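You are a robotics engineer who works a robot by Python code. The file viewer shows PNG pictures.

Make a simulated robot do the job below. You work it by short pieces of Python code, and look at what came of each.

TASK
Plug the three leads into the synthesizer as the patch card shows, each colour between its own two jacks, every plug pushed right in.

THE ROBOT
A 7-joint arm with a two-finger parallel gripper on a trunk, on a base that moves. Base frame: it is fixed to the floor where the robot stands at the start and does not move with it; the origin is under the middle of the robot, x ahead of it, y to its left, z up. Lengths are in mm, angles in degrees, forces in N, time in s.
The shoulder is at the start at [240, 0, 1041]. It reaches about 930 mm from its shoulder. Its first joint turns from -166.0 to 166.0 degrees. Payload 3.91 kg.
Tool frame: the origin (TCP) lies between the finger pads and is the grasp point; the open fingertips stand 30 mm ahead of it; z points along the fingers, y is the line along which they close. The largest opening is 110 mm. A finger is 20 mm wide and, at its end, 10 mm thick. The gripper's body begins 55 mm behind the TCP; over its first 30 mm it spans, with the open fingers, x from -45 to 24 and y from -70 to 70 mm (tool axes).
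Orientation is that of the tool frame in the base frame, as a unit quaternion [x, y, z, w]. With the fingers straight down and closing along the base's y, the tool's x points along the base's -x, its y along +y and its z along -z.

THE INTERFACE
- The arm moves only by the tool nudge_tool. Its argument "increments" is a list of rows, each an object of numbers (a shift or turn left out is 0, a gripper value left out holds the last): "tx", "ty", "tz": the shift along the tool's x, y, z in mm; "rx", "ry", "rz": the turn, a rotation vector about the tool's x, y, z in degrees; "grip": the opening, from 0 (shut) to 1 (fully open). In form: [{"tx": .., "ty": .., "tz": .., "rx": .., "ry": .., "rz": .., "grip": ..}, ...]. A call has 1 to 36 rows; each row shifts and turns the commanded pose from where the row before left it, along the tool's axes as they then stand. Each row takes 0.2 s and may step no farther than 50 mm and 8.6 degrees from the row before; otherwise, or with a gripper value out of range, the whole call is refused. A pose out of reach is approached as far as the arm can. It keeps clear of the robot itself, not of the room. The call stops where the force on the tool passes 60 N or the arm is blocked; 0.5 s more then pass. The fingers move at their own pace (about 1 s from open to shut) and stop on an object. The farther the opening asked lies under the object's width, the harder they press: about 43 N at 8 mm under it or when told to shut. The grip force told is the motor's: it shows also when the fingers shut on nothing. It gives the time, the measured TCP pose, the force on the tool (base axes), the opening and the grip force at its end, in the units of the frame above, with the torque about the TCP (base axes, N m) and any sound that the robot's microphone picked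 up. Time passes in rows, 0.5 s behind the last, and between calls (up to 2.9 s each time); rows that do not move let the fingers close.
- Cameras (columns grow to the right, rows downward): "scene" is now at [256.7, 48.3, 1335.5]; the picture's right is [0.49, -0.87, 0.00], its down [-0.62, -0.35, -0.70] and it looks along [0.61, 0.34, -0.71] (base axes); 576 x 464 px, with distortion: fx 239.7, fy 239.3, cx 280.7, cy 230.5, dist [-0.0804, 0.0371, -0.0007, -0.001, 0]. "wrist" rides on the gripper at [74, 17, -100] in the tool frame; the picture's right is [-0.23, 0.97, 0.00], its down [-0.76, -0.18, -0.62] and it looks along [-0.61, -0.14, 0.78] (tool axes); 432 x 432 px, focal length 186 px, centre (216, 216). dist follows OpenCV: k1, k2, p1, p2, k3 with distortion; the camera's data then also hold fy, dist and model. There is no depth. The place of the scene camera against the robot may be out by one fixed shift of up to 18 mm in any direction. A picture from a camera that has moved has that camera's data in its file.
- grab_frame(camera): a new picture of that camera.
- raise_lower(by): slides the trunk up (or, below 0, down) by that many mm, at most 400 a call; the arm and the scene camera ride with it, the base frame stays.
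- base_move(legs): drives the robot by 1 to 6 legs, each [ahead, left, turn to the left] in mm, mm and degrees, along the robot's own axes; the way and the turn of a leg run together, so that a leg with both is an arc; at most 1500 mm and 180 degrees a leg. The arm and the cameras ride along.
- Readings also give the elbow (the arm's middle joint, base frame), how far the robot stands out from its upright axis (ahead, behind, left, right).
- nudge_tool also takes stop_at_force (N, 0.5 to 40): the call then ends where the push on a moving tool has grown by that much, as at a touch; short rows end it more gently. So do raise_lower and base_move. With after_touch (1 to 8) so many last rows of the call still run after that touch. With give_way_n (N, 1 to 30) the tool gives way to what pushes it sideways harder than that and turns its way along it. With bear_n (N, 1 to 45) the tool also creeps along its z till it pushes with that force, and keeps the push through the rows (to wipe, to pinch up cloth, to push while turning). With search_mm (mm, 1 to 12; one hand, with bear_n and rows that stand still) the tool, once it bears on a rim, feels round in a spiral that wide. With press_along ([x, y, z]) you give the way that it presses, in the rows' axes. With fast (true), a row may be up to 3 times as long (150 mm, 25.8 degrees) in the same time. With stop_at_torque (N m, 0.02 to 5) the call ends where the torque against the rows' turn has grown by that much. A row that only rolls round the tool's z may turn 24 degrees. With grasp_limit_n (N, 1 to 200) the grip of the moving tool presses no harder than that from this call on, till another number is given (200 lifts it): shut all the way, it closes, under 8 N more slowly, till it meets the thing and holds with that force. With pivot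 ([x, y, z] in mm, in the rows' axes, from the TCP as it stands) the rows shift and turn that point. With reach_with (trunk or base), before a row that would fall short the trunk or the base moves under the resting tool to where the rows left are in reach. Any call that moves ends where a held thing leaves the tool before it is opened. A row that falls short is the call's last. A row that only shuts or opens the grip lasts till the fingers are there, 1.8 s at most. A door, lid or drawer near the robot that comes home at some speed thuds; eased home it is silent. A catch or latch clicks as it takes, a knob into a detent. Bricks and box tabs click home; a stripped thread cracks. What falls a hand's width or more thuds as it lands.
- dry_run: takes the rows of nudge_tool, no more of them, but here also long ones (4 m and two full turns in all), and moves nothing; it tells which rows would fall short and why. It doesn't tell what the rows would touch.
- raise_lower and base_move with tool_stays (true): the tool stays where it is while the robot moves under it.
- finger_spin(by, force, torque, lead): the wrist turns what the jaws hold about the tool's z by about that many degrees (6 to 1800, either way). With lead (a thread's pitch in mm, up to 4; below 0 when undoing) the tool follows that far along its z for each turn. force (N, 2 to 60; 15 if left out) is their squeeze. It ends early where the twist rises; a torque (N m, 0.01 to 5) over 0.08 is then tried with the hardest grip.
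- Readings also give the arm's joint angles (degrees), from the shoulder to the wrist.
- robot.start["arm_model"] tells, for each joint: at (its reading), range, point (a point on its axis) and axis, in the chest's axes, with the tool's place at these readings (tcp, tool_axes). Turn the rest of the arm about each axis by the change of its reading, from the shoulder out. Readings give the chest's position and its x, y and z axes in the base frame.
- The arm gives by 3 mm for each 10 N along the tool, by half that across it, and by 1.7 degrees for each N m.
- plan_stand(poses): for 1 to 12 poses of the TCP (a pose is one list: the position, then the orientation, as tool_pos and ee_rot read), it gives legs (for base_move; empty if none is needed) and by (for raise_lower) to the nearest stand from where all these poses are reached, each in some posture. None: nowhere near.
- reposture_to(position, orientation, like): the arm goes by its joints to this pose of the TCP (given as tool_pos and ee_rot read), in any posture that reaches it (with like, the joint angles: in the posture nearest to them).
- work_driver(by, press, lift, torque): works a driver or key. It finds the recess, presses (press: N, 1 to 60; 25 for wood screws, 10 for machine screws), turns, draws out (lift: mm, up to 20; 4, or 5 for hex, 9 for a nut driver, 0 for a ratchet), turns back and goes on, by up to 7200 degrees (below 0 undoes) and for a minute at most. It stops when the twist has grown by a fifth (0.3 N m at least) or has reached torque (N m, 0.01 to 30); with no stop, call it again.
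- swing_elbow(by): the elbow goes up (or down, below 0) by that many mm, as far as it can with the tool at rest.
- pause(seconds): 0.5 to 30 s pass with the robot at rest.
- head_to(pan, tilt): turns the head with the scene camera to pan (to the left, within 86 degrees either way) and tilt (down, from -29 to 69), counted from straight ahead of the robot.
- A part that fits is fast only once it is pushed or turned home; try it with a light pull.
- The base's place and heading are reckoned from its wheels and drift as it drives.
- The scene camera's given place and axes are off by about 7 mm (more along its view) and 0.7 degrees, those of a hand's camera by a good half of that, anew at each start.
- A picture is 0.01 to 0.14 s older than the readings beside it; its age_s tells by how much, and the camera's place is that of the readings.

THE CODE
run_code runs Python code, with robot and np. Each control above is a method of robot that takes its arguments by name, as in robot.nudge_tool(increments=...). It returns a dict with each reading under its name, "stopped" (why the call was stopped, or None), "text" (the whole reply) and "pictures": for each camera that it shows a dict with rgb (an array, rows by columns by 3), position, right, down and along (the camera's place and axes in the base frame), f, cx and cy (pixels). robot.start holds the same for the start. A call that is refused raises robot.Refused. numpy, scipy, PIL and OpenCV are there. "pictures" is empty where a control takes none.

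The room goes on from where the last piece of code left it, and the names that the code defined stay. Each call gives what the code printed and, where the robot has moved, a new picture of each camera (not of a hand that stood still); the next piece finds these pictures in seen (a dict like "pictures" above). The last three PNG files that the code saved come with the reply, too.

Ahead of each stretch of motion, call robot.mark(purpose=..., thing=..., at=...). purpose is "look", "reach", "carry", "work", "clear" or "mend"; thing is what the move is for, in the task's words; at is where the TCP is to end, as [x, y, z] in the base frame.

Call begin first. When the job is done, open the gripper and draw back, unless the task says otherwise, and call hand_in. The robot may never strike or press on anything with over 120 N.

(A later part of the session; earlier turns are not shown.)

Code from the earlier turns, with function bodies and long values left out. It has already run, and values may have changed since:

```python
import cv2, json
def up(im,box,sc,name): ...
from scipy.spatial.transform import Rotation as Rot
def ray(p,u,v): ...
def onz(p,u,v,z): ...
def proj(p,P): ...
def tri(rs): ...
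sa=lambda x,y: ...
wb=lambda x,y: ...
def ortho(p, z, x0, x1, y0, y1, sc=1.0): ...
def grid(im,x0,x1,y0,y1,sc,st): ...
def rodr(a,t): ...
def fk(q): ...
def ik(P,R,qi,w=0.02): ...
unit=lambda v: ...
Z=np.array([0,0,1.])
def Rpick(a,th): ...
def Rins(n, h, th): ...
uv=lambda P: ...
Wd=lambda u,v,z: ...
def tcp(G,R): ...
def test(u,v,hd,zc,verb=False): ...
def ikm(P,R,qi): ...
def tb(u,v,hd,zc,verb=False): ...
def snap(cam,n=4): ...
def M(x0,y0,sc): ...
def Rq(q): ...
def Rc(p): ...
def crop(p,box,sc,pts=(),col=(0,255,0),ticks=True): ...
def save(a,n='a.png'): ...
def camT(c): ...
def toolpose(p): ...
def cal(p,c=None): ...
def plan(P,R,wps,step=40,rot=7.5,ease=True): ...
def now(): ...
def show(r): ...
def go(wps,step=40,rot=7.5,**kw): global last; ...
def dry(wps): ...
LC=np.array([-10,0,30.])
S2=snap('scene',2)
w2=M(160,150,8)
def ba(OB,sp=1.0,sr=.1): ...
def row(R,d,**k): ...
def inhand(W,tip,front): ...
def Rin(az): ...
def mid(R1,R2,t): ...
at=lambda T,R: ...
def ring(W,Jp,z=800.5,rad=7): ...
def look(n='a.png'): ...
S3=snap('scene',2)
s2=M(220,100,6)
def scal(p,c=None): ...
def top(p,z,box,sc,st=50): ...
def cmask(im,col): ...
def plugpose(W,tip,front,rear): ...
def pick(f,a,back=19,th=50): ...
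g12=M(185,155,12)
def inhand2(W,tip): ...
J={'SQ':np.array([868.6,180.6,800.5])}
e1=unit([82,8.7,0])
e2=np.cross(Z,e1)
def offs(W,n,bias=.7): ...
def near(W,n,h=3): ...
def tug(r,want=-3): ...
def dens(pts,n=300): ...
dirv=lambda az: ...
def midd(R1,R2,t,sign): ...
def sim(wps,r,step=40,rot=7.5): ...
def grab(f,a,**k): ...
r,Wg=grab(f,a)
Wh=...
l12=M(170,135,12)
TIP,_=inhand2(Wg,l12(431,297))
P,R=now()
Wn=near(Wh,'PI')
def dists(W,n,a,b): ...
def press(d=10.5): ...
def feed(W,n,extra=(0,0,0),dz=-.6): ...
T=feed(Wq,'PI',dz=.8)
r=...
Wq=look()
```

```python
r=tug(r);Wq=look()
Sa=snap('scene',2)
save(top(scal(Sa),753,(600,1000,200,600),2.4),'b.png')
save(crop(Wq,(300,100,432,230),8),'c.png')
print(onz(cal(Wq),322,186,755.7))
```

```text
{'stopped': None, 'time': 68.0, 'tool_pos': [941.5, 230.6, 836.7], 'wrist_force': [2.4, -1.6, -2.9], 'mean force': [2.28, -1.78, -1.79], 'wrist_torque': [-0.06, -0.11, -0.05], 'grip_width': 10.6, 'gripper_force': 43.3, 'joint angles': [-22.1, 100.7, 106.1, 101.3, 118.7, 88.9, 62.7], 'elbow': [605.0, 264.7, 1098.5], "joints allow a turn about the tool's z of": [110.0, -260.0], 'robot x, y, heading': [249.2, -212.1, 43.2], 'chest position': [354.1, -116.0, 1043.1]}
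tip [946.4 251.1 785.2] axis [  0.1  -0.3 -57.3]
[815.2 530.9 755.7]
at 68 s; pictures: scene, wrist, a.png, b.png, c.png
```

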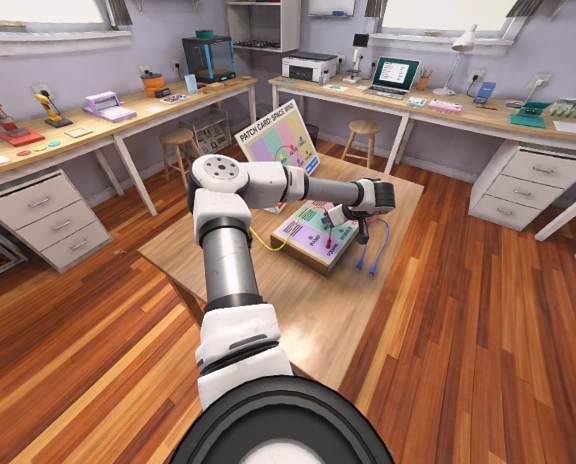

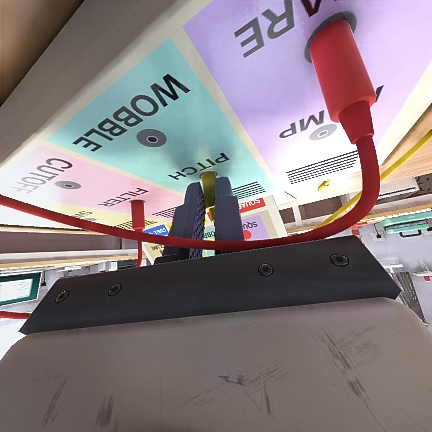

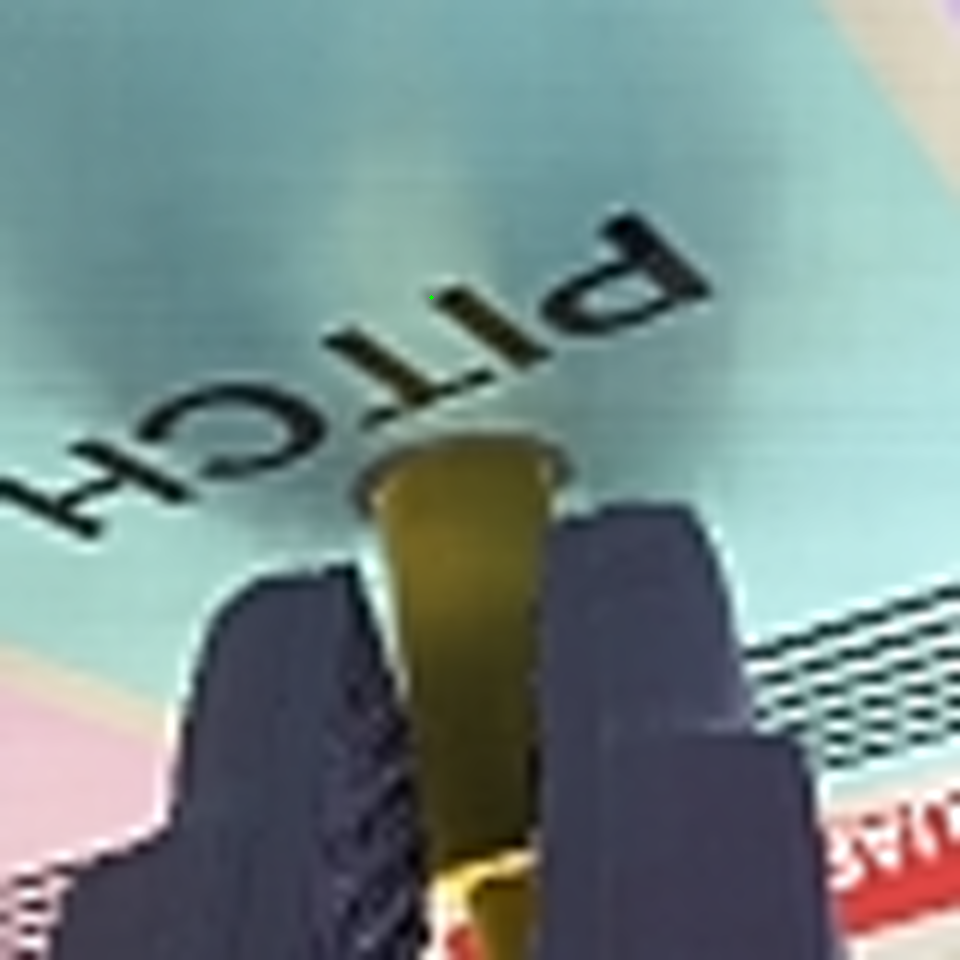

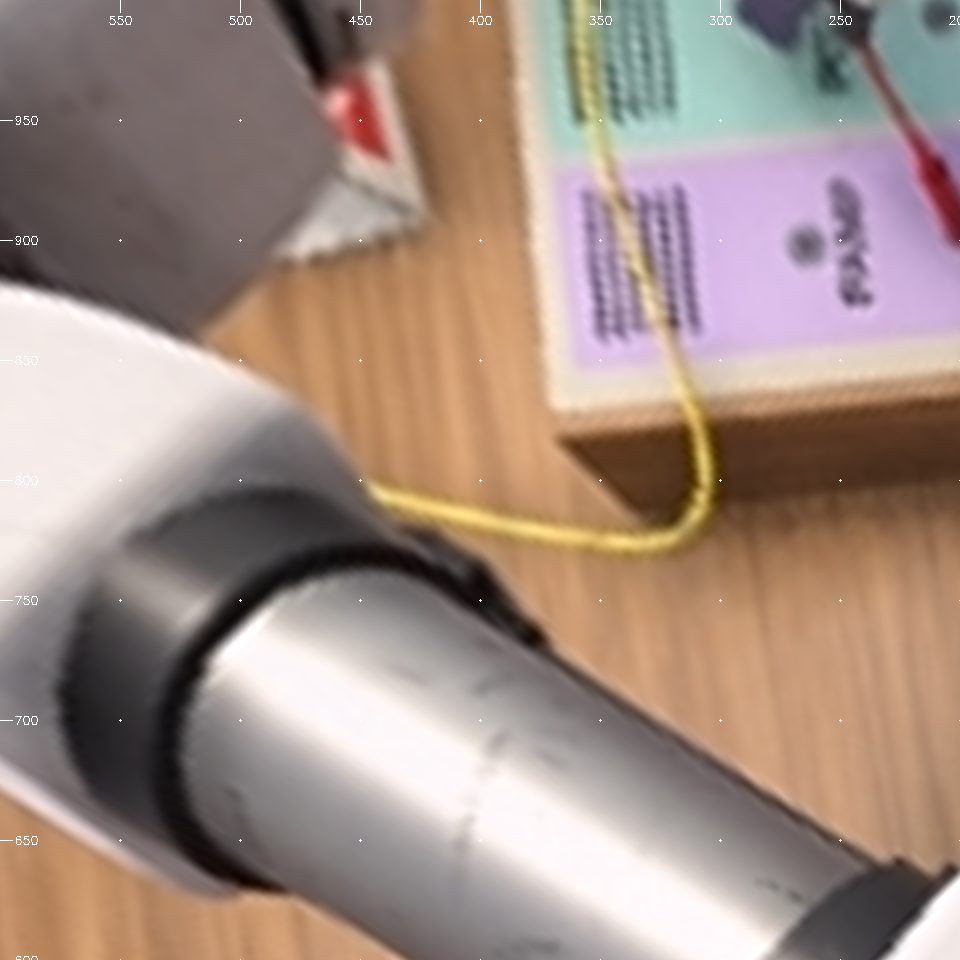

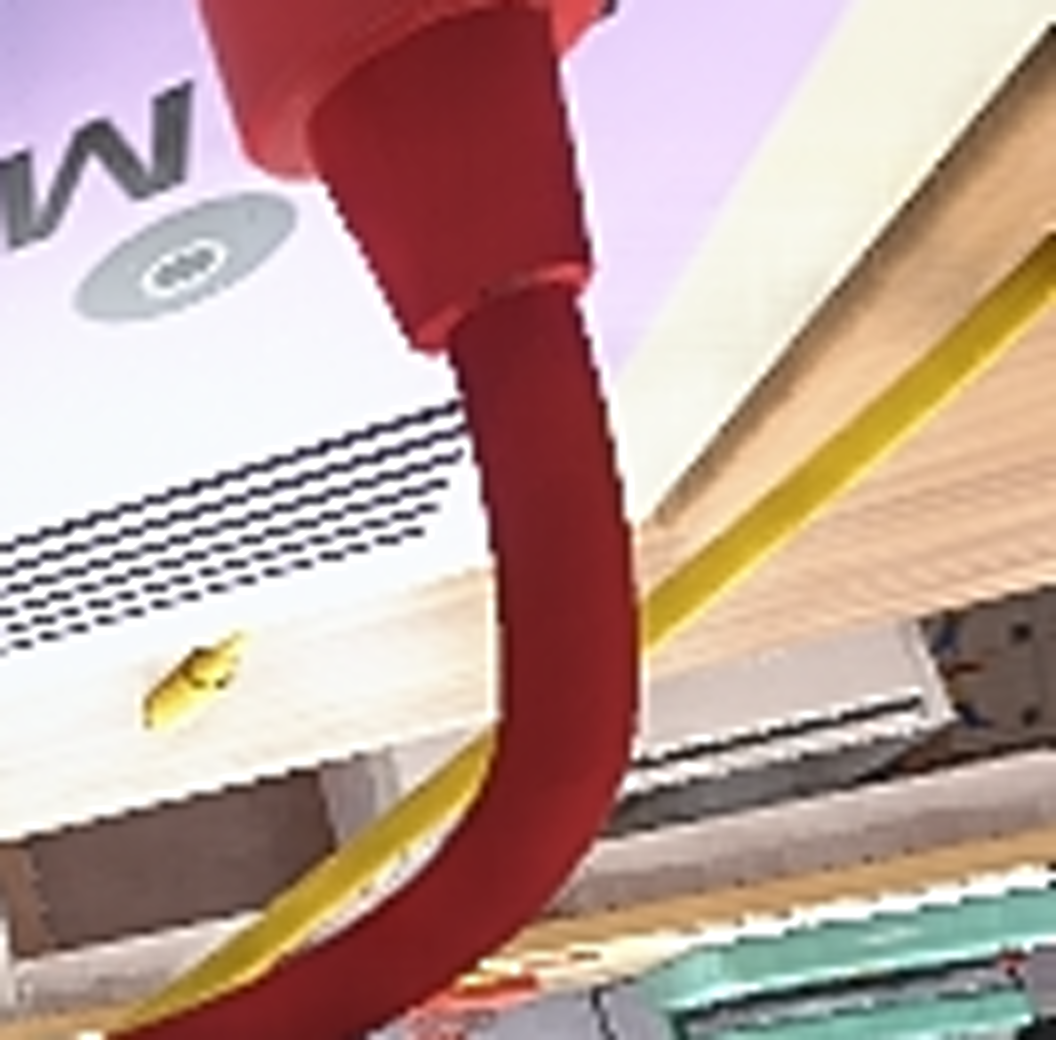

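```python
c1=onz(cal(Wg),287,91,751);c2=onz(cal(Wg),91,148,751);print(c1,c2)
nC=unit(np.cross(Z,c2-c1))  # points away from card to the left
o_,d_=ray(scal(S2),*s2(86,210));ct=o_+d_*((c1-o_)@nC)/(d_@nC);print('top',ct,nC)
HB=np.array([(x,y,z) for x in(-45,24) for y in(-70,70) for z in(-55,-115)]+[(x,y,30) for x in(-10,10) for y in(-25,25)]+[(74+x,17+y,-105+z) for x in(-25,30) for y in(-25,25) for z in(-30,20)])
P,R=now();a=dirv(68);Rp=Rpick(a,50);G=np.array([808,520,750.])
wps=[(P-R[:,2]*60+[0,0,8],R),(np.array([880,215,965.]),midd(R,Rp,.2,-1)),(np.array([785,370,935.]),midd(R,Rp,.65,-1)),(np.array([785,475,865.]),midd(R,Rp,.95,-1)),(G+[0,0,28]-Rp@LC,Rp)]
for p,r_ in wps: print(p,r_[:,2].round(2).tolist(),((HB@r_.T+p-c1)@nC).min(),(HB@r_.T+p)[:,2].min())
sim(wps,r)
```

```text
[909.6 423.2 751. ] [860.1 606.6 751. ]
top [ 870.8  567.2 1013.5] [-1.  -0.3  0. ]
[933.3 193.2 891.5] [0.14, 0.62, -0.77] -24.787884466945304 861.9458763215204
[880. 215. 965.] [0.19, 0.59, -0.78] 32.65160546733309 926.8788060767735
[785. 370. 935.] [0.31, 0.63, -0.71] 80.71027367032929 895.0579202513961
[785. 475. 865.] [0.3, 0.7, -0.65] 63.59739484992607 835.3372617519091
[801.8 504.7 804.9] [0.29, 0.71, -0.64] 43.16278749396914 778.0
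0 [937.3 202.1 872.2] [-21.2 103.5 102.7 104.2 115.1  92.8  61.3] 0 elbow [ 609.1  255.6 1119.5]
4 [897.  205.6 955.4] [-30.7 107.   90.3 112.4 110.3  97.6  41.9] 0 elbow [ 555.8  273.8 1148.3]
8 [851.4 240.3 962.8] [-42.  102.8  84.8 120.2 114.5  97.2  17.8] 0 elbow [ 490.5  298.9 1125.9]
12 [806.7 302.3 952. ] [-54.2  95.2  82.5 124.1 122.9  94.1  -1.4] 0 elbow [ 414.5  312.2 1080.2]
16 [785.  368.3 935.5] [-61.   86.1  81.6 121.5 132.6  90.3 -18.8] 0 elbow [ 371.9  309.6 1024.1]
20 [785.  426.2 908. ] [-61.8  76.4  80.5 114.8 143.3  87.1 -37.9] 0 elbow [368.9 300.8 964.2]
24 [789.6 487.7 843.8] [-60.5  65.2  80.  104.  155.8  79.9 -56.1] 0 elbow [382.1 280.7 897.6]
25 [801.8 504.7 804.9] [-58.3  61.9  80.7  98.  160.   75.4 -60.2] 0 elbow [396.4 273.2 878.4]
26 every row is in reach
at 68 s; pictures: scene, wrist
```

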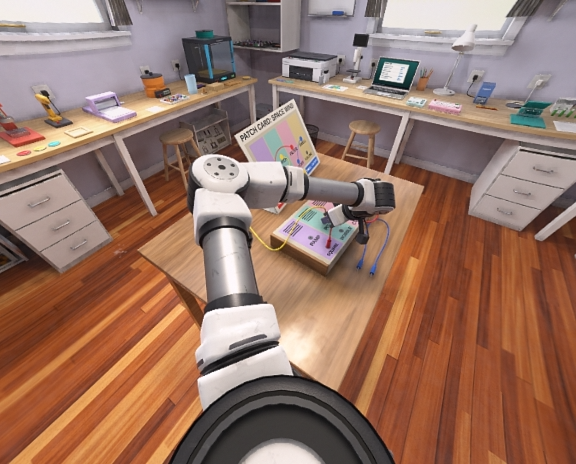

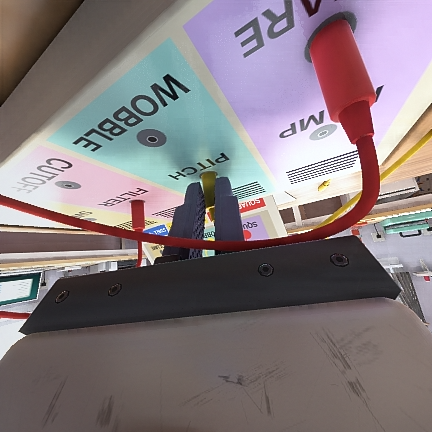

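```python
Rt=Rpick(dirv(76),50);d=robot.dry_run(increments=plan(P,R,wps+[(G+[5,5,0]-Rt@LC,Rt)]))['text'];print(d)
robot.mark(purpose='clear',thing='first yellow plug in the PITCH jack',at=wps[0][0].tolist())
r=robot.nudge_tool(increments=[row(R,[0.3,-.3,-1.3]),dict(grip=28/110)]);show(r)
robot.mark(purpose='reach',thing='second plug of the yellow lead',at=(G-Rp@LC).tolist())
r=go(wps,rot=8)
Wa=snap('wrist',6);Sa=snap('scene',2)
save(crop(Wa,(160,150,280,270),8));save(crop(Sa,(200,140,400,300),5),'b.png')
```

```text
every row is in reach
{'stopped': None, 'time': 68.9, 'tool_pos': [941.8, 229.0, 837.4], 'wrist_force': [0.4, -0.6, 0.2], 'wrist_torque': [0.02, -0.03, -0.01], 'grip_width': 28.6, 'gripper_force': 0.0, 'joint angles': [-21.7, 100.7, 106.3, 101.1, 118.7, 89.2, 62.7], 'elbow': [604.2, 258.8, 1099.3], "joints allow a turn about the tool's z of": [110.0, -260.0], 'robot x, y, heading': [249.1, -212.1, 43.2], 'chest position': [353.8, -116.0, 1043.2]}
{'stopped': None, 'time': 74.8, 'tool_pos': [802.5, 506.7, 804.1], 'wrist_force': [0.7, -0.1, 0.1], 'wrist_torque': [0.0, 0.02, 0.01], 'grip_width': 28.6, 'gripper_force': 0.1, 'joint angles': [-58.5, 64.0, 82.6, 97.6, 158.6, 74.4, -62.2], 'elbow': [393.5, 278.3, 889.7], "joints allow a turn about the tool's z of": [290.0, -120.0], 'robot x, y, heading': [249.2, -212.1, 43.2], 'chest position': [354.7, -116.6, 1042.4]}
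err [-1.  -0.4  1.1] [-0.1  0.   0. ]
at 75 s; pictures: scene, wrist, a.png, b.png
```

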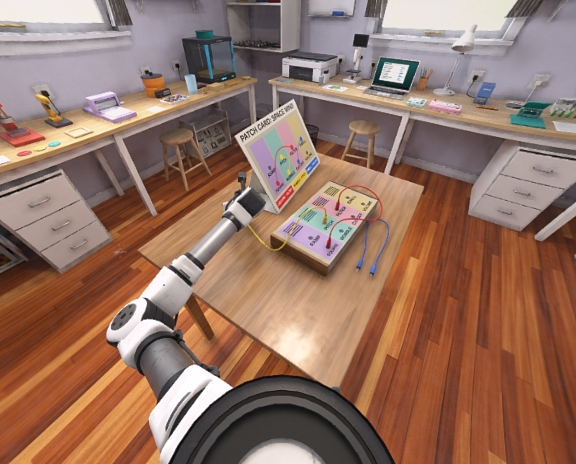

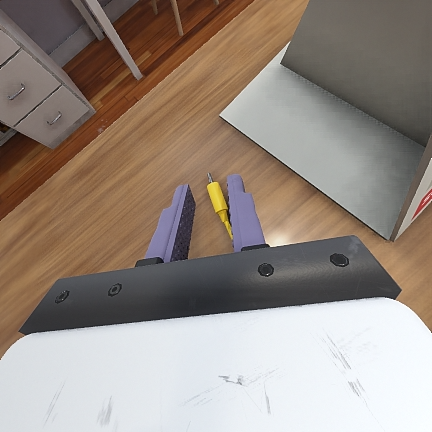

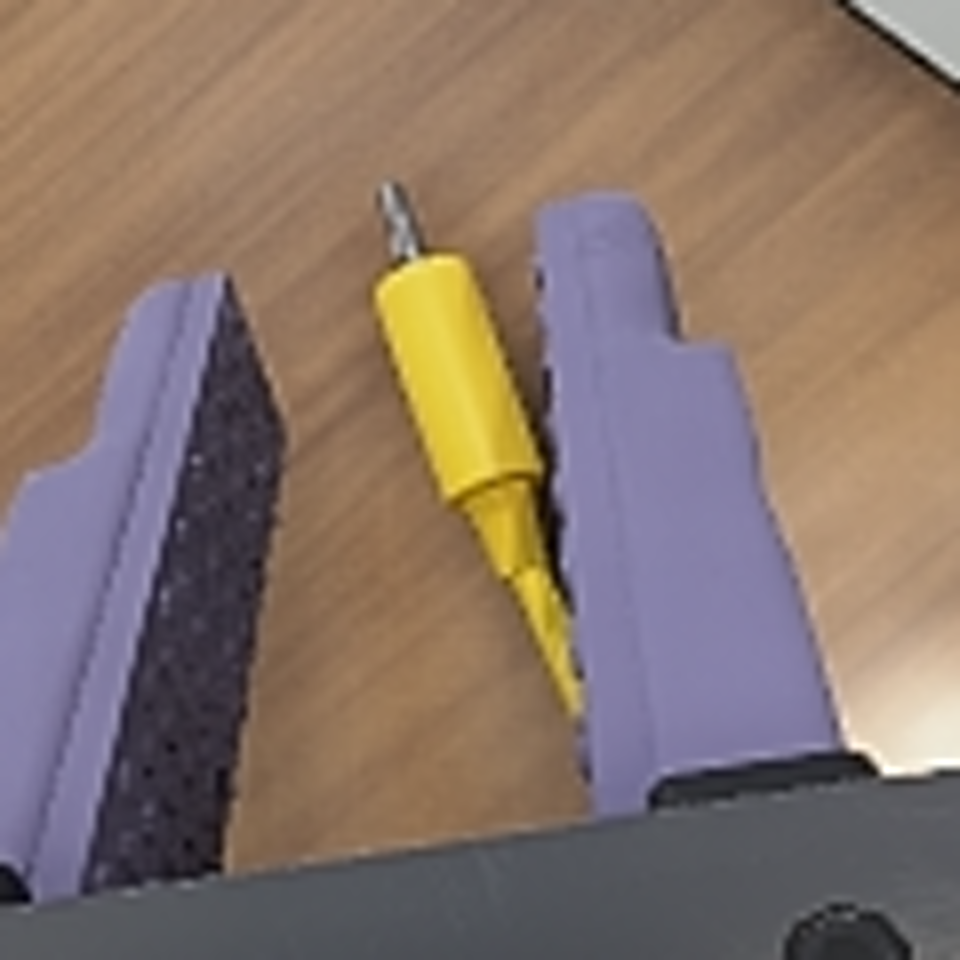

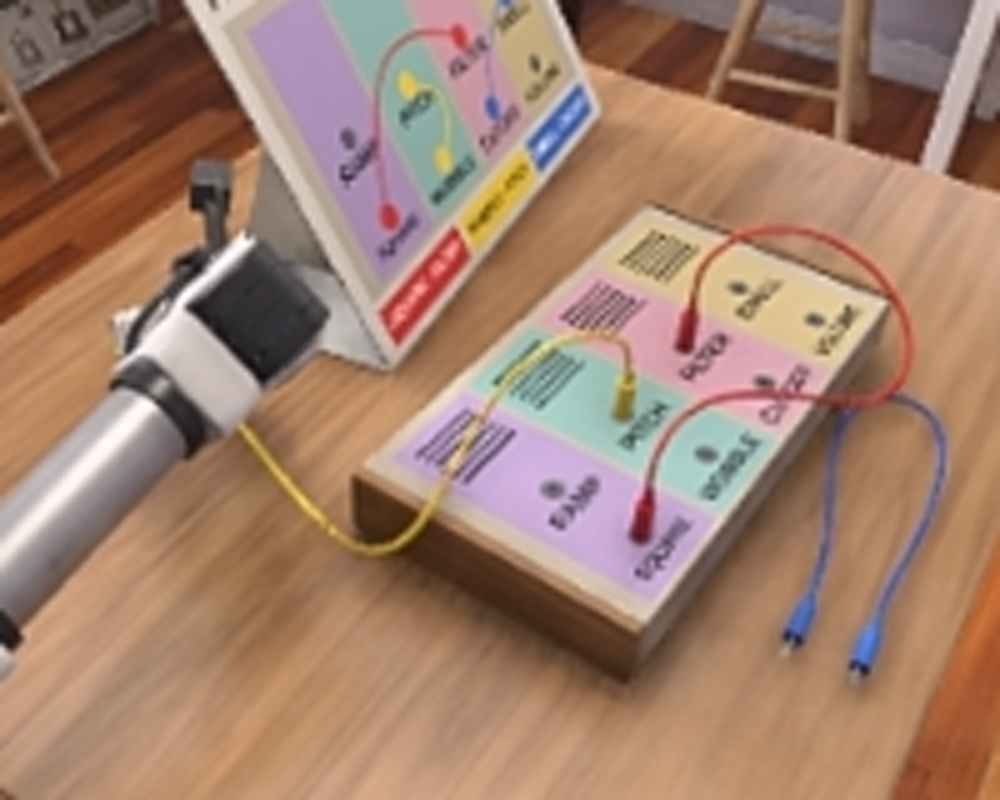

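```python
f,a=plugpose(Wa,w2(386,181),w2(420,271),w2(495,487))
Rt=Rpick(a,50);G=f-19*a;G[2]=750;Pt=G-Rt@LC
cl=((HB@Rt.T+Pt-c1)@nC).min();print('card clearance',cl)
if sim([(Pt,Rt)],r,10,3) and cl>20: r,Wg=grab(f,a,back=18.5)
```

```text
front [814.7 543.4 755.7] az 78.4 len 28.4 12.6
card clearance 25.76041794267017
0 [802.4 505.3 798.7] [-57.6  63.5  82.7  97.  160.3  76.2 -64.5] 0 elbow [400.4 276.9 885.8]
3 [807.5 508.5 776.9] [-53.6  63.3  84.   92.5 164.   79.9 -72.6] 0 elbow [423.5 277.1 883.9]
4 every row is in reach
{'stopped': "stopped in row 11: the force on the tool changed by as much as was asked; the commanded pose now lies on the row's line, as far along as the tool got", 'time': 77.5, 'tool_pos': [808.4, 510.3, 777.0], 'wrist_force': [0.0, 0.1, -0.6], 'wrist_torque': [0.04, 0.03, 0.0], 'grip_width': 28.6, 'gripper_force': 0.1, 'joint angles': [-53.2, 76.0, 96.2, 91.9, 154.4, 75.2, -84.8], 'elbow': [423.5, 303.5, 951.3], "joints allow a turn about the tool's z of": [290.0, -100.0], 'robot x, y, heading': [249.2, -212.1, 43.2], 'chest position': [354.6, -115.5, 1043.2], 'stopped in row 11': "the force on the tool changed by as much as was asked; the commanded pose now lies on the row's line, as far along as the tool got"}
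corner [811.1 526.2 750.4] aim [811.  525.2 754. ]
back 17.51820417680564
{'stopped': None, 'time': 78.8, 'tool_pos': [808.4, 510.2, 777.0], 'wrist_force': [0.9, -0.1, 1.7], 'mean force': [0.02, -0.11, 0.15], 'wrist_torque': [0.04, 0.02, -0.01], 'grip_width': 10.1, 'gripper_force': 43.0, 'joint angles': [-53.2, 75.9, 96.2, 91.9, 154.5, 75.2, -84.8], 'elbow': [423.8, 304.3, 950.9], "joints allow a turn about the tool's z of": [290.0, -100.0], 'robot x, y, heading': [249.2, -212.1, 43.2], 'chest position': [354.5, -115.6, 1043.3]}
at 79 s; pictures: scene, wrist, a.png
```

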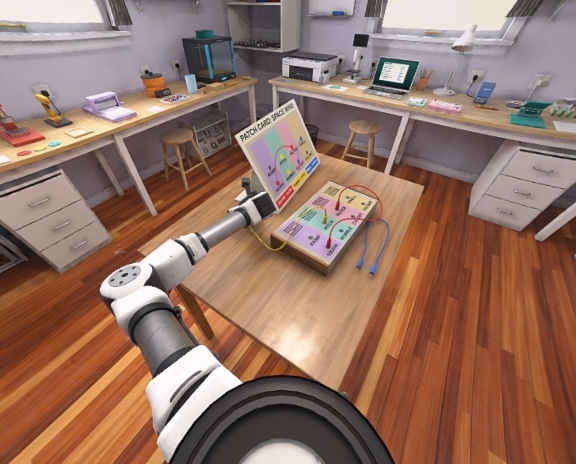

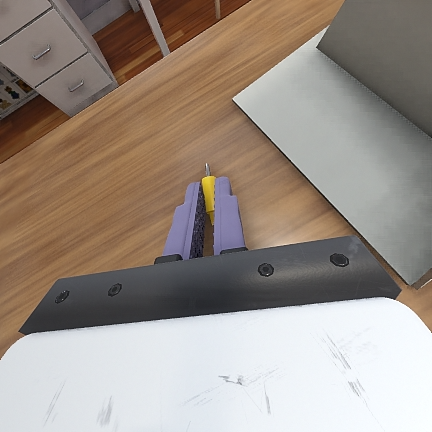

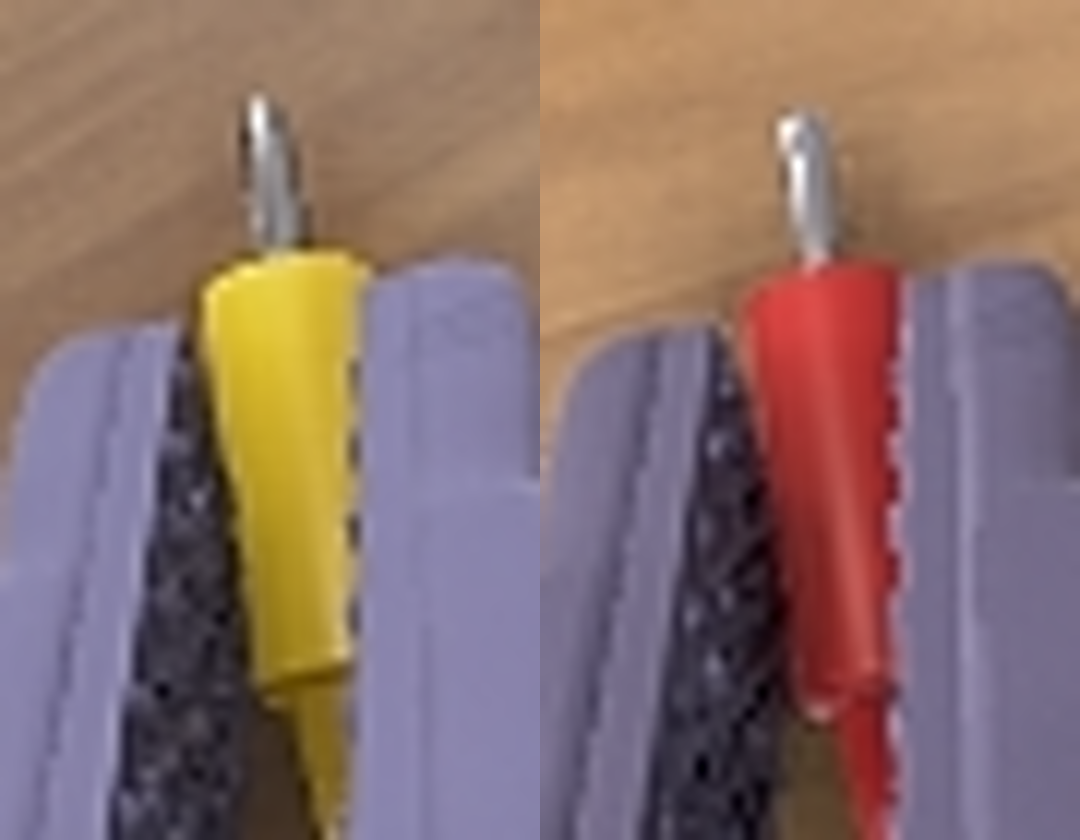

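```python
TIP,AXT=inhand2(Wg,g12(259,92))
Sy=Sa
class Rod:
    # chain of ball joints from plug A to plug B. frame: x = tangent, z = material up
    def __init__(s,L=460,N=22,lam=150,kt=.7):
        s.N=N;s.l=L/N;s.w=1/lam**3;s.K=np.tile([kt,1,1],N+1)/s.l;s.K[:3]*=2;s.K[-3:]*=2;s.th=np.zeros((N+1,3))
    def fk(s):
        p,R=s.A;ps=[];Rs=[];Q=Rot.from_rotvec(s.th).as_matrix();H=Rot.from_rotvec(s.th/2).as_matrix()
        for i in range(s.N+1):
            ps.append(p);Rs.append(R@H[i]);R=R@Q[i];p=p+R[:,0]*s.l
        return np.array(ps),np.array(Rs),R
    def relax(s,it=30,damp=1.0,freeyaw=False):
        n=s.N+1
        for _ in range(it):
            ps,Rs,Re=s.fk()
            d=ps[:,None,:]-ps[None,:,:];m=(np.arange(n)[:,None]>np.arange(n)[None,:])
            Jp=np.cross(Rs.transpose(0,2,1)[None],d[:,:,None,:])*m[:,:,None,None];Jp=Jp.reshape(n,3*n,3).transpose(0,2,1)
            Jr=Rs.transpose(1,0,2).reshape(3,3*n)
            g=s.K*s.th.ravel()+s.w*s.l*Jp[:,2].sum(0);H=np.diag(s.K*(1+damp))
            e=ps[-1]-s.B[0];e*=min(1,30/(np.linalg.norm(e)+1e-9));kp=1e-2;g+=kp*Jp[-1].T@e;H+=kp*Jp[-1].T@Jp[-1]
            e=Rot.from_matrix(Re@s.B[1].T).as_rotvec();e*=min(1,.5/(np.linalg.norm(e)+1e-9));g+=3*Jr.T@e;H+=3*Jr.T@Jr
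            u=(ps-J['SQ'])@e1;v=(ps-J['SQ'])@e2;ins=np.minimum(np.minimum(u+65,312-u),np.minimum(v+35,165-v))
            fl=752+50*np.clip(ins/15+1,0,1)
            for i in np.nonzero(ps[:,2]<fl+1)[0]:
                g+=1e-4*Jp[i,2]*min(0,ps[i,2]-fl[i]);H+=1e-4*np.outer(Jp[i,2],Jp[i,2])
            s.th-=np.linalg.solve(H,g).reshape(-1,3)
        return s.fk()[0]
def fr(t,u): t=unit(t);u=unit(u);return np.stack([t,np.cross(u,t),u],1)
def endA(tip,ax,upv): return (np.array(tip)-50*np.array(ax),fr(-np.array(ax),upv))
def endB(tip,ax,upv): return (np.array(tip)-50*np.array(ax),fr(ax,upv))
UPT=np.array([AXT[2],0,-AXT[0]])
held=lambda P,R:(P+R@TIP,R@AXT,R@UPT)
def poses(P,R,wps,step=15,rot=4):
    out=[(P,R)]
    for w in plan(P,R,wps,step,rot):
        P=P+R@[w['tx'],w['ty'],w['tz']];R=R@Rot.from_rotvec(np.radians([w['rx'],w['ry'],w['rz']])).as_matrix();out.append((P,R))
    return out
def lying(t1,az1,t2,az2,sgn,**k):
    rod=Rod(**k);rod.A=endA(t1,dirv(az1),Z);rod.B=endB(t2,dirv(az2),Z);rod.th[6:-6,2]=sgn*np.pi/(rod.N-11);rod.relax(60);return rod
def first(rod,t1,az1,jack,h,t2,az2,az2b):
    for t in np.linspace(0,1,20):
        az=az1+(h-az1)*t;pit=t*np.pi/2;ax=dirv(az)*np.cos(pit)-Z*np.sin(pit);u=dirv(az)*np.sin(pit)+Z*np.cos(pit)
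        tip=np.array(t1)*(1-t)+t*(jack-14*Z)+Z*100*np.sin(np.pi*t)
        rod.A=endA(tip,ax,u);rod.B=endB(t2,dirv(az2+(az2b-az2)*t),Z);rod.relax(8)
    return rod.relax(40)
ims=[]
for lam,kt in [(130,.7),(170,.7),(250,.7),(170,.35)]:
    rod=lying([663,154,756],-87,[623,152,756],-87,1,L=445,lam=lam,kt=kt)
    p1=first(rod,[663,154,756],-87,J['SQ'],-105,[599,159,756],-87,-143)
    R0=Rpick(dirv(-143),50);P0=np.array([637.7,190.3,776.5]);Ri=Rin(-122)
    for P_,R_ in poses(P0,R0,[(P0+[5,5,50],R0),at([740,250,880],mid(R0,Ri,.45)),at([880,310,900],mid(R0,Ri,.75)),at([1010,300,865],mid(R0,Ri,.95)),at(J['FI']-[0,0,14],Ri)]):
        rod.B=endB(*held(P_,R_));rod.relax(10)
    p2=rod.relax(100);print(lam,kt,p2[::3].round().tolist())
    ims.append(np.vstack([crop(S3,(240,170,400,330),3,proj(scal(S3),p1)),crop(Sy,(240,170,400,300),3,proj(scal(Sy),p2))]))
save(np.hstack(ims))
```

```text
tip [15.  -0.2 51.4] [0.642, 0.0, 0.767]
130 0.7 [[869.0, 181.0, 836.0], [871.0, 175.0, 897.0], [885.0, 175.0, 956.0], [917.0, 196.0, 1002.0], [963.0, 232.0, 1009.0], [1002.0, 259.0, 974.0], [1021.0, 265.0, 917.0], [1026.0, 259.0, 857.0]]
170 0.7 [[869.0, 181.0, 836.0], [871.0, 176.0, 897.0], [885.0, 176.0, 956.0], [917.0, 196.0, 1002.0], [963.0, 232.0, 1010.0], [1002.0, 259.0, 974.0], [1021.0, 264.0, 917.0], [1026.0, 259.0, 857.0]]
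250 0.7 [[869.0, 181.0, 836.0], [871.0, 176.0, 897.0], [885.0, 176.0, 956.0], [917.0, 196.0, 1002.0], [963.0, 231.0, 1010.0], [1002.0, 258.0, 974.0], [1021.0, 264.0, 917.0], [1026.0, 259.0, 857.0]]
170 0.35 [[869.0, 181.0, 836.0], [869.0, 178.0, 897.0], [881.0, 180.0, 956.0], [915.0, 199.0, 1002.0], [964.0, 230.0, 1010.0], [1006.0, 254.0, 974.0], [1024.0, 261.0, 917.0], [1027.0, 258.0, 857.0]]
at 79 s; pictures: a.png
```

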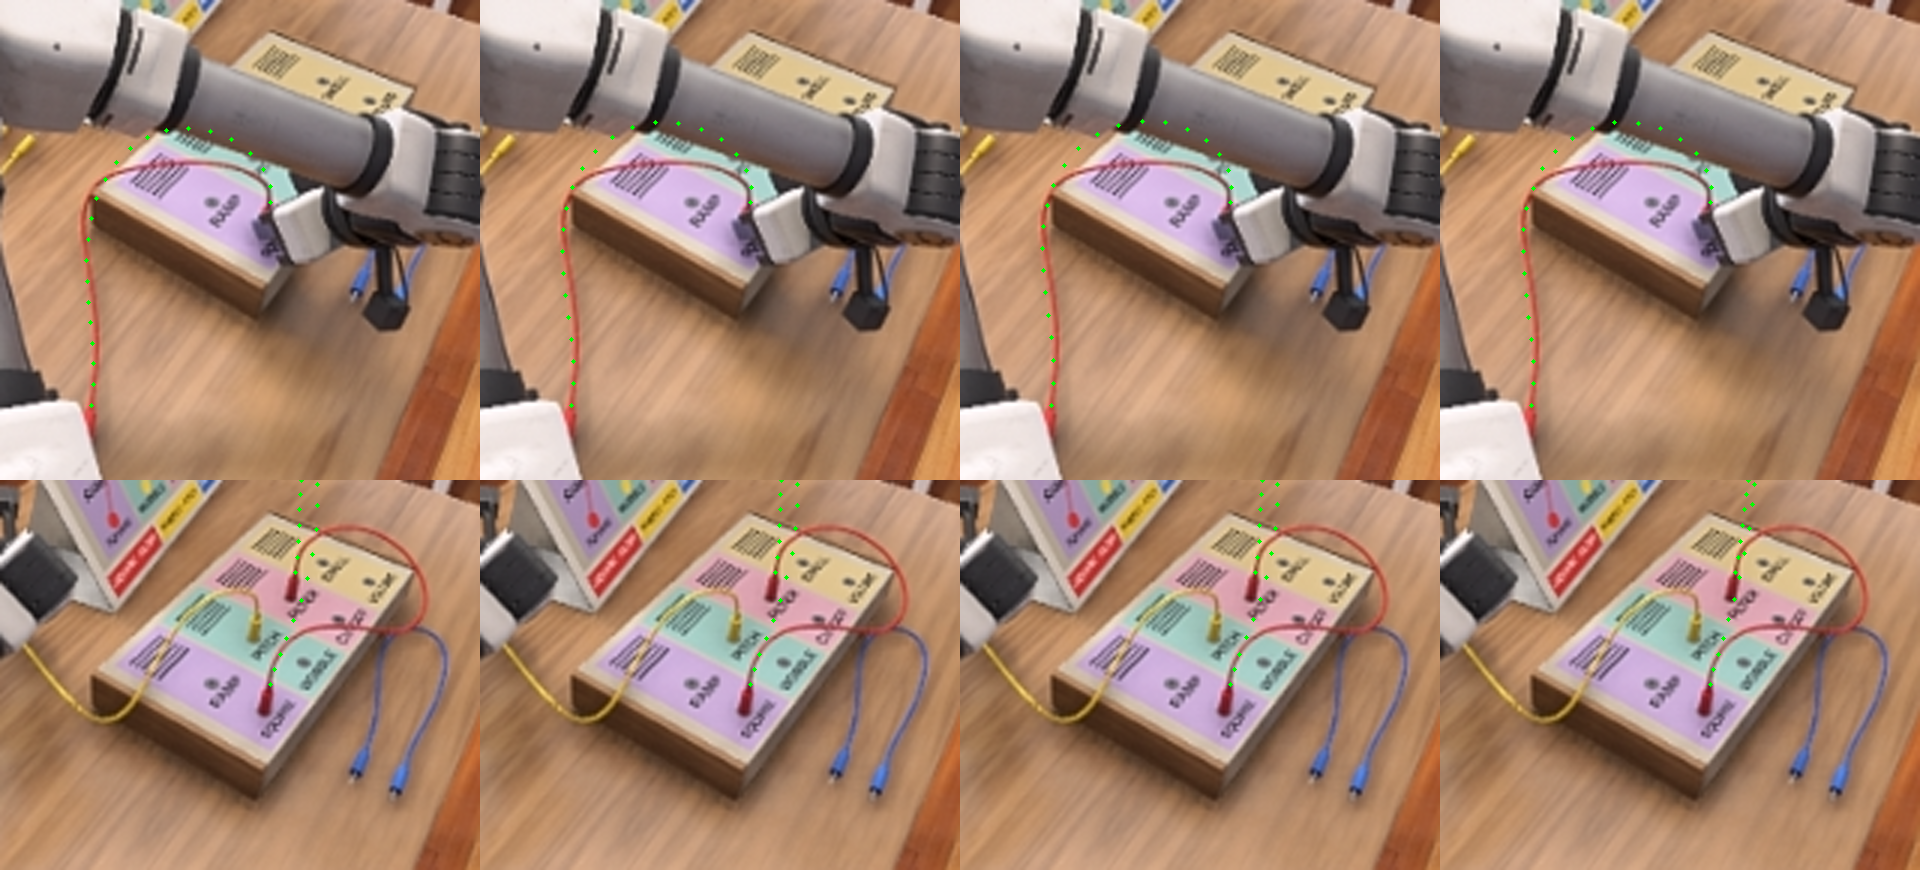

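```python
ims=[]
for lam,kt in [(60,.7),(72,.7),(85,.7),(72,.25)]:
    rod=lying([663,154,756],-87,[623,152,756],-87,1,L=435,lam=lam,kt=kt)
    p1=first(rod,[663,154,756],-87,J['SQ'],-105,[599,159,756],-87,-143)
    for P_,R_ in poses(P0,R0,[(P0+[5,5,50],R0),at([740,250,880],mid(R0,Ri,.45)),at([880,310,900],mid(R0,Ri,.75)),at([1010,300,865],mid(R0,Ri,.95)),at(J['FI']-[0,0,14],Ri)]):
        rod.B=endB(*held(P_,R_));rod.relax(10)
    p2=rod.relax(150);print(lam,kt,p2[::3].round().tolist())
    ims.append(np.vstack([crop(S3,(240,170,400,330),3,proj(scal(S3),p1)),crop(Sy,(240,170,400,300),3,proj(scal(Sy),p2))]))
save(np.hstack(ims))
```

```text
60 0.7 [[869.0, 181.0, 836.0], [878.0, 134.0, 851.0], [895.0, 104.0, 804.0], [932.0, 104.0, 759.0], [982.0, 132.0, 752.0], [1015.0, 163.0, 788.0], [1027.0, 195.0, 836.0], [1029.0, 247.0, 852.0]]
72 0.7 [[869.0, 181.0, 836.0], [911.0, 169.0, 865.0], [961.0, 157.0, 836.0], [1012.0, 154.0, 806.0], [1068.0, 169.0, 799.0], [1105.0, 205.0, 824.0], [1085.0, 241.0, 864.0], [1033.0, 257.0, 855.0]]
85 0.7 [[869.0, 181.0, 836.0], [910.0, 171.0, 868.0], [961.0, 158.0, 842.0], [1009.0, 149.0, 809.0], [1066.0, 157.0, 803.0], [1098.0, 188.0, 837.0], [1077.0, 228.0, 873.0], [1032.0, 256.0, 855.0]]
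72 0.25 [[869.0, 181.0, 836.0], [858.0, 223.0, 867.0], [853.0, 274.0, 840.0], [872.0, 320.0, 808.0], [920.0, 352.0, 802.0], [971.0, 350.0, 829.0], [1004.0, 316.0, 862.0], [1024.0, 264.0, 855.0]]
at 79 s; pictures: a.png
```

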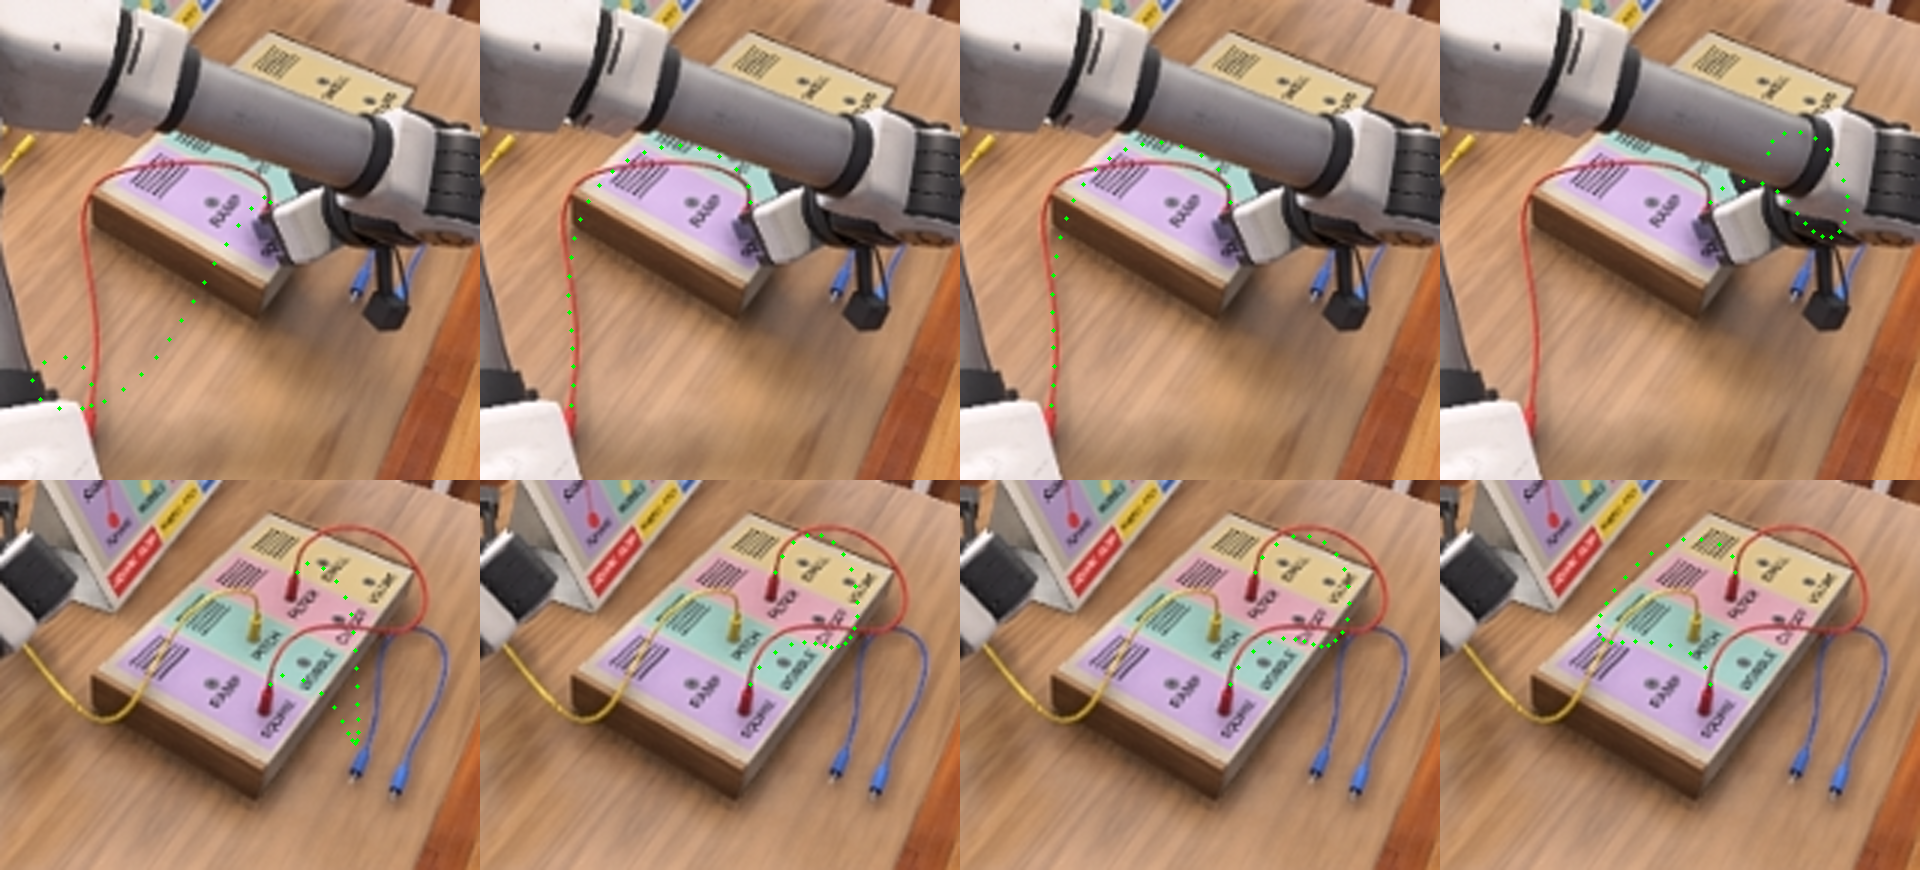

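```python
import copy
BOX={'body':([-45,-70,-115],[24,70,-55]),'cam':([55,-5,-140],[105,40,-85]),'brk':([30,0,-165],[90,30,-120]),'wrist':([-50,-50,-260],[50,50,-115])}
def clear(ps,P,R):
    q=(np.vstack([ps,(ps[1:]+ps[:-1])/2])-P)@R;o={}
    for n,(lo,hi) in BOX.items():
        d=np.maximum(np.array(lo)-q,q-np.array(hi));o[n]=int((np.linalg.norm(np.maximum(d,0),axis=1)+np.minimum(d.max(1),0)).min())
    return o
def draw(states,box=(650,1250,0,600)):
    ims=[]
    for ps,P,R in states:
        im=np.full((560,360,3),255,np.uint8);sc=.6
        t=lambda p:(int((p[0]-box[0])*sc),int((box[3]-p[1])*sc));sd=lambda p:(int((p[0]-box[0])*sc),int(555-(p[2]-750)*sc*.8))
        for fn in(t,sd):
            for j in J.values(): cv2.circle(im,fn(j),3,(0,0,0),1)
            for n,(lo,hi) in list(BOX.items())+[('f',([-10,-15,-55],[10,15,30]))]:
                c=np.array([fn(P+R@[x,y,z]) for x in(lo[0],hi[0]) for y in(lo[1],hi[1]) for z in(lo[2],hi[2])]);cv2.polylines(im,[cv2.convexHull(c)],True,(0,150,0) if n=='cam' else (150,150,150),1)
            cv2.polylines(im,[np.array([fn(p) for p in ps])],False,(220,0,0),2)
        ims.append(im)
    return np.hstack(ims)
def carry(rod0,P,R,wps,nst=5):
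    rod=copy.deepcopy(rod0);st=[]
    for P_,R_ in poses(P,R,wps):
        rod.B=endB(*held(P_,R_));st.append((rod.relax(10),P_,R_))
    st.append((rod.relax(150),P_,R_));cl=[clear(*x) for x in st]
    print({n:(min(c[n] for c in cl),int(np.argmin([c[n] for c in cl]))) for n in BOX},len(st),'end',cl[-1])
    return [st[i] for i in np.linspace(len(st)*.25,len(st)-1,nst).astype(int)]
ry=lying([845,486,756],13,[836,525,756],13,-1,L=455,lam=95,kt=.8)
p1=first(ry,[845,486,756],13,J['PI'],-102,[817,556,756],13,78)
save(crop(Sy,(220,170,400,300),5,proj(scal(Sy),p1)),'b.png')
J['WO']=np.array([952,191,800.5]);P,R=now();out=[]
for h,pts in [(-102,([800,410,890],[925,215,900])),(-102,([760,360,880],[900,180,900])),(-102,([830,390,960],[945,220,950]))]:
    Ri=Rin(h)
    wps=[(P+[-15,-15,50],midd(R,Ri,.03,1)),at(pts[0],midd(R,Ri,.42,1)),at(pts[1],midd(R,Ri,.92,1)),at(J['WO']+[0,0,12],Ri)]
    out.append(draw(carry(ry,P,R,wps)))
save(np.vstack(out))
```

```text
{'body': (-16, 50), 'cam': (16, 52), 'brk': (43, 52), 'wrist': (36, 51)} 53 end {'body': -14, 'cam': 16, 'brk': 43, 'wrist': 36}
{'body': (-15, 50), 'cam': (16, 52), 'brk': (43, 52), 'wrist': (36, 51)} 53 end {'body': -14, 'cam': 16, 'brk': 43, 'wrist': 36}
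{'body': (-17, 52), 'cam': (16, 55), 'brk': (43, 54), 'wrist': (36, 54)} 56 end {'body': -14, 'cam': 16, 'brk': 43, 'wrist': 36}
at 79 s; pictures: b.png, a.png
```

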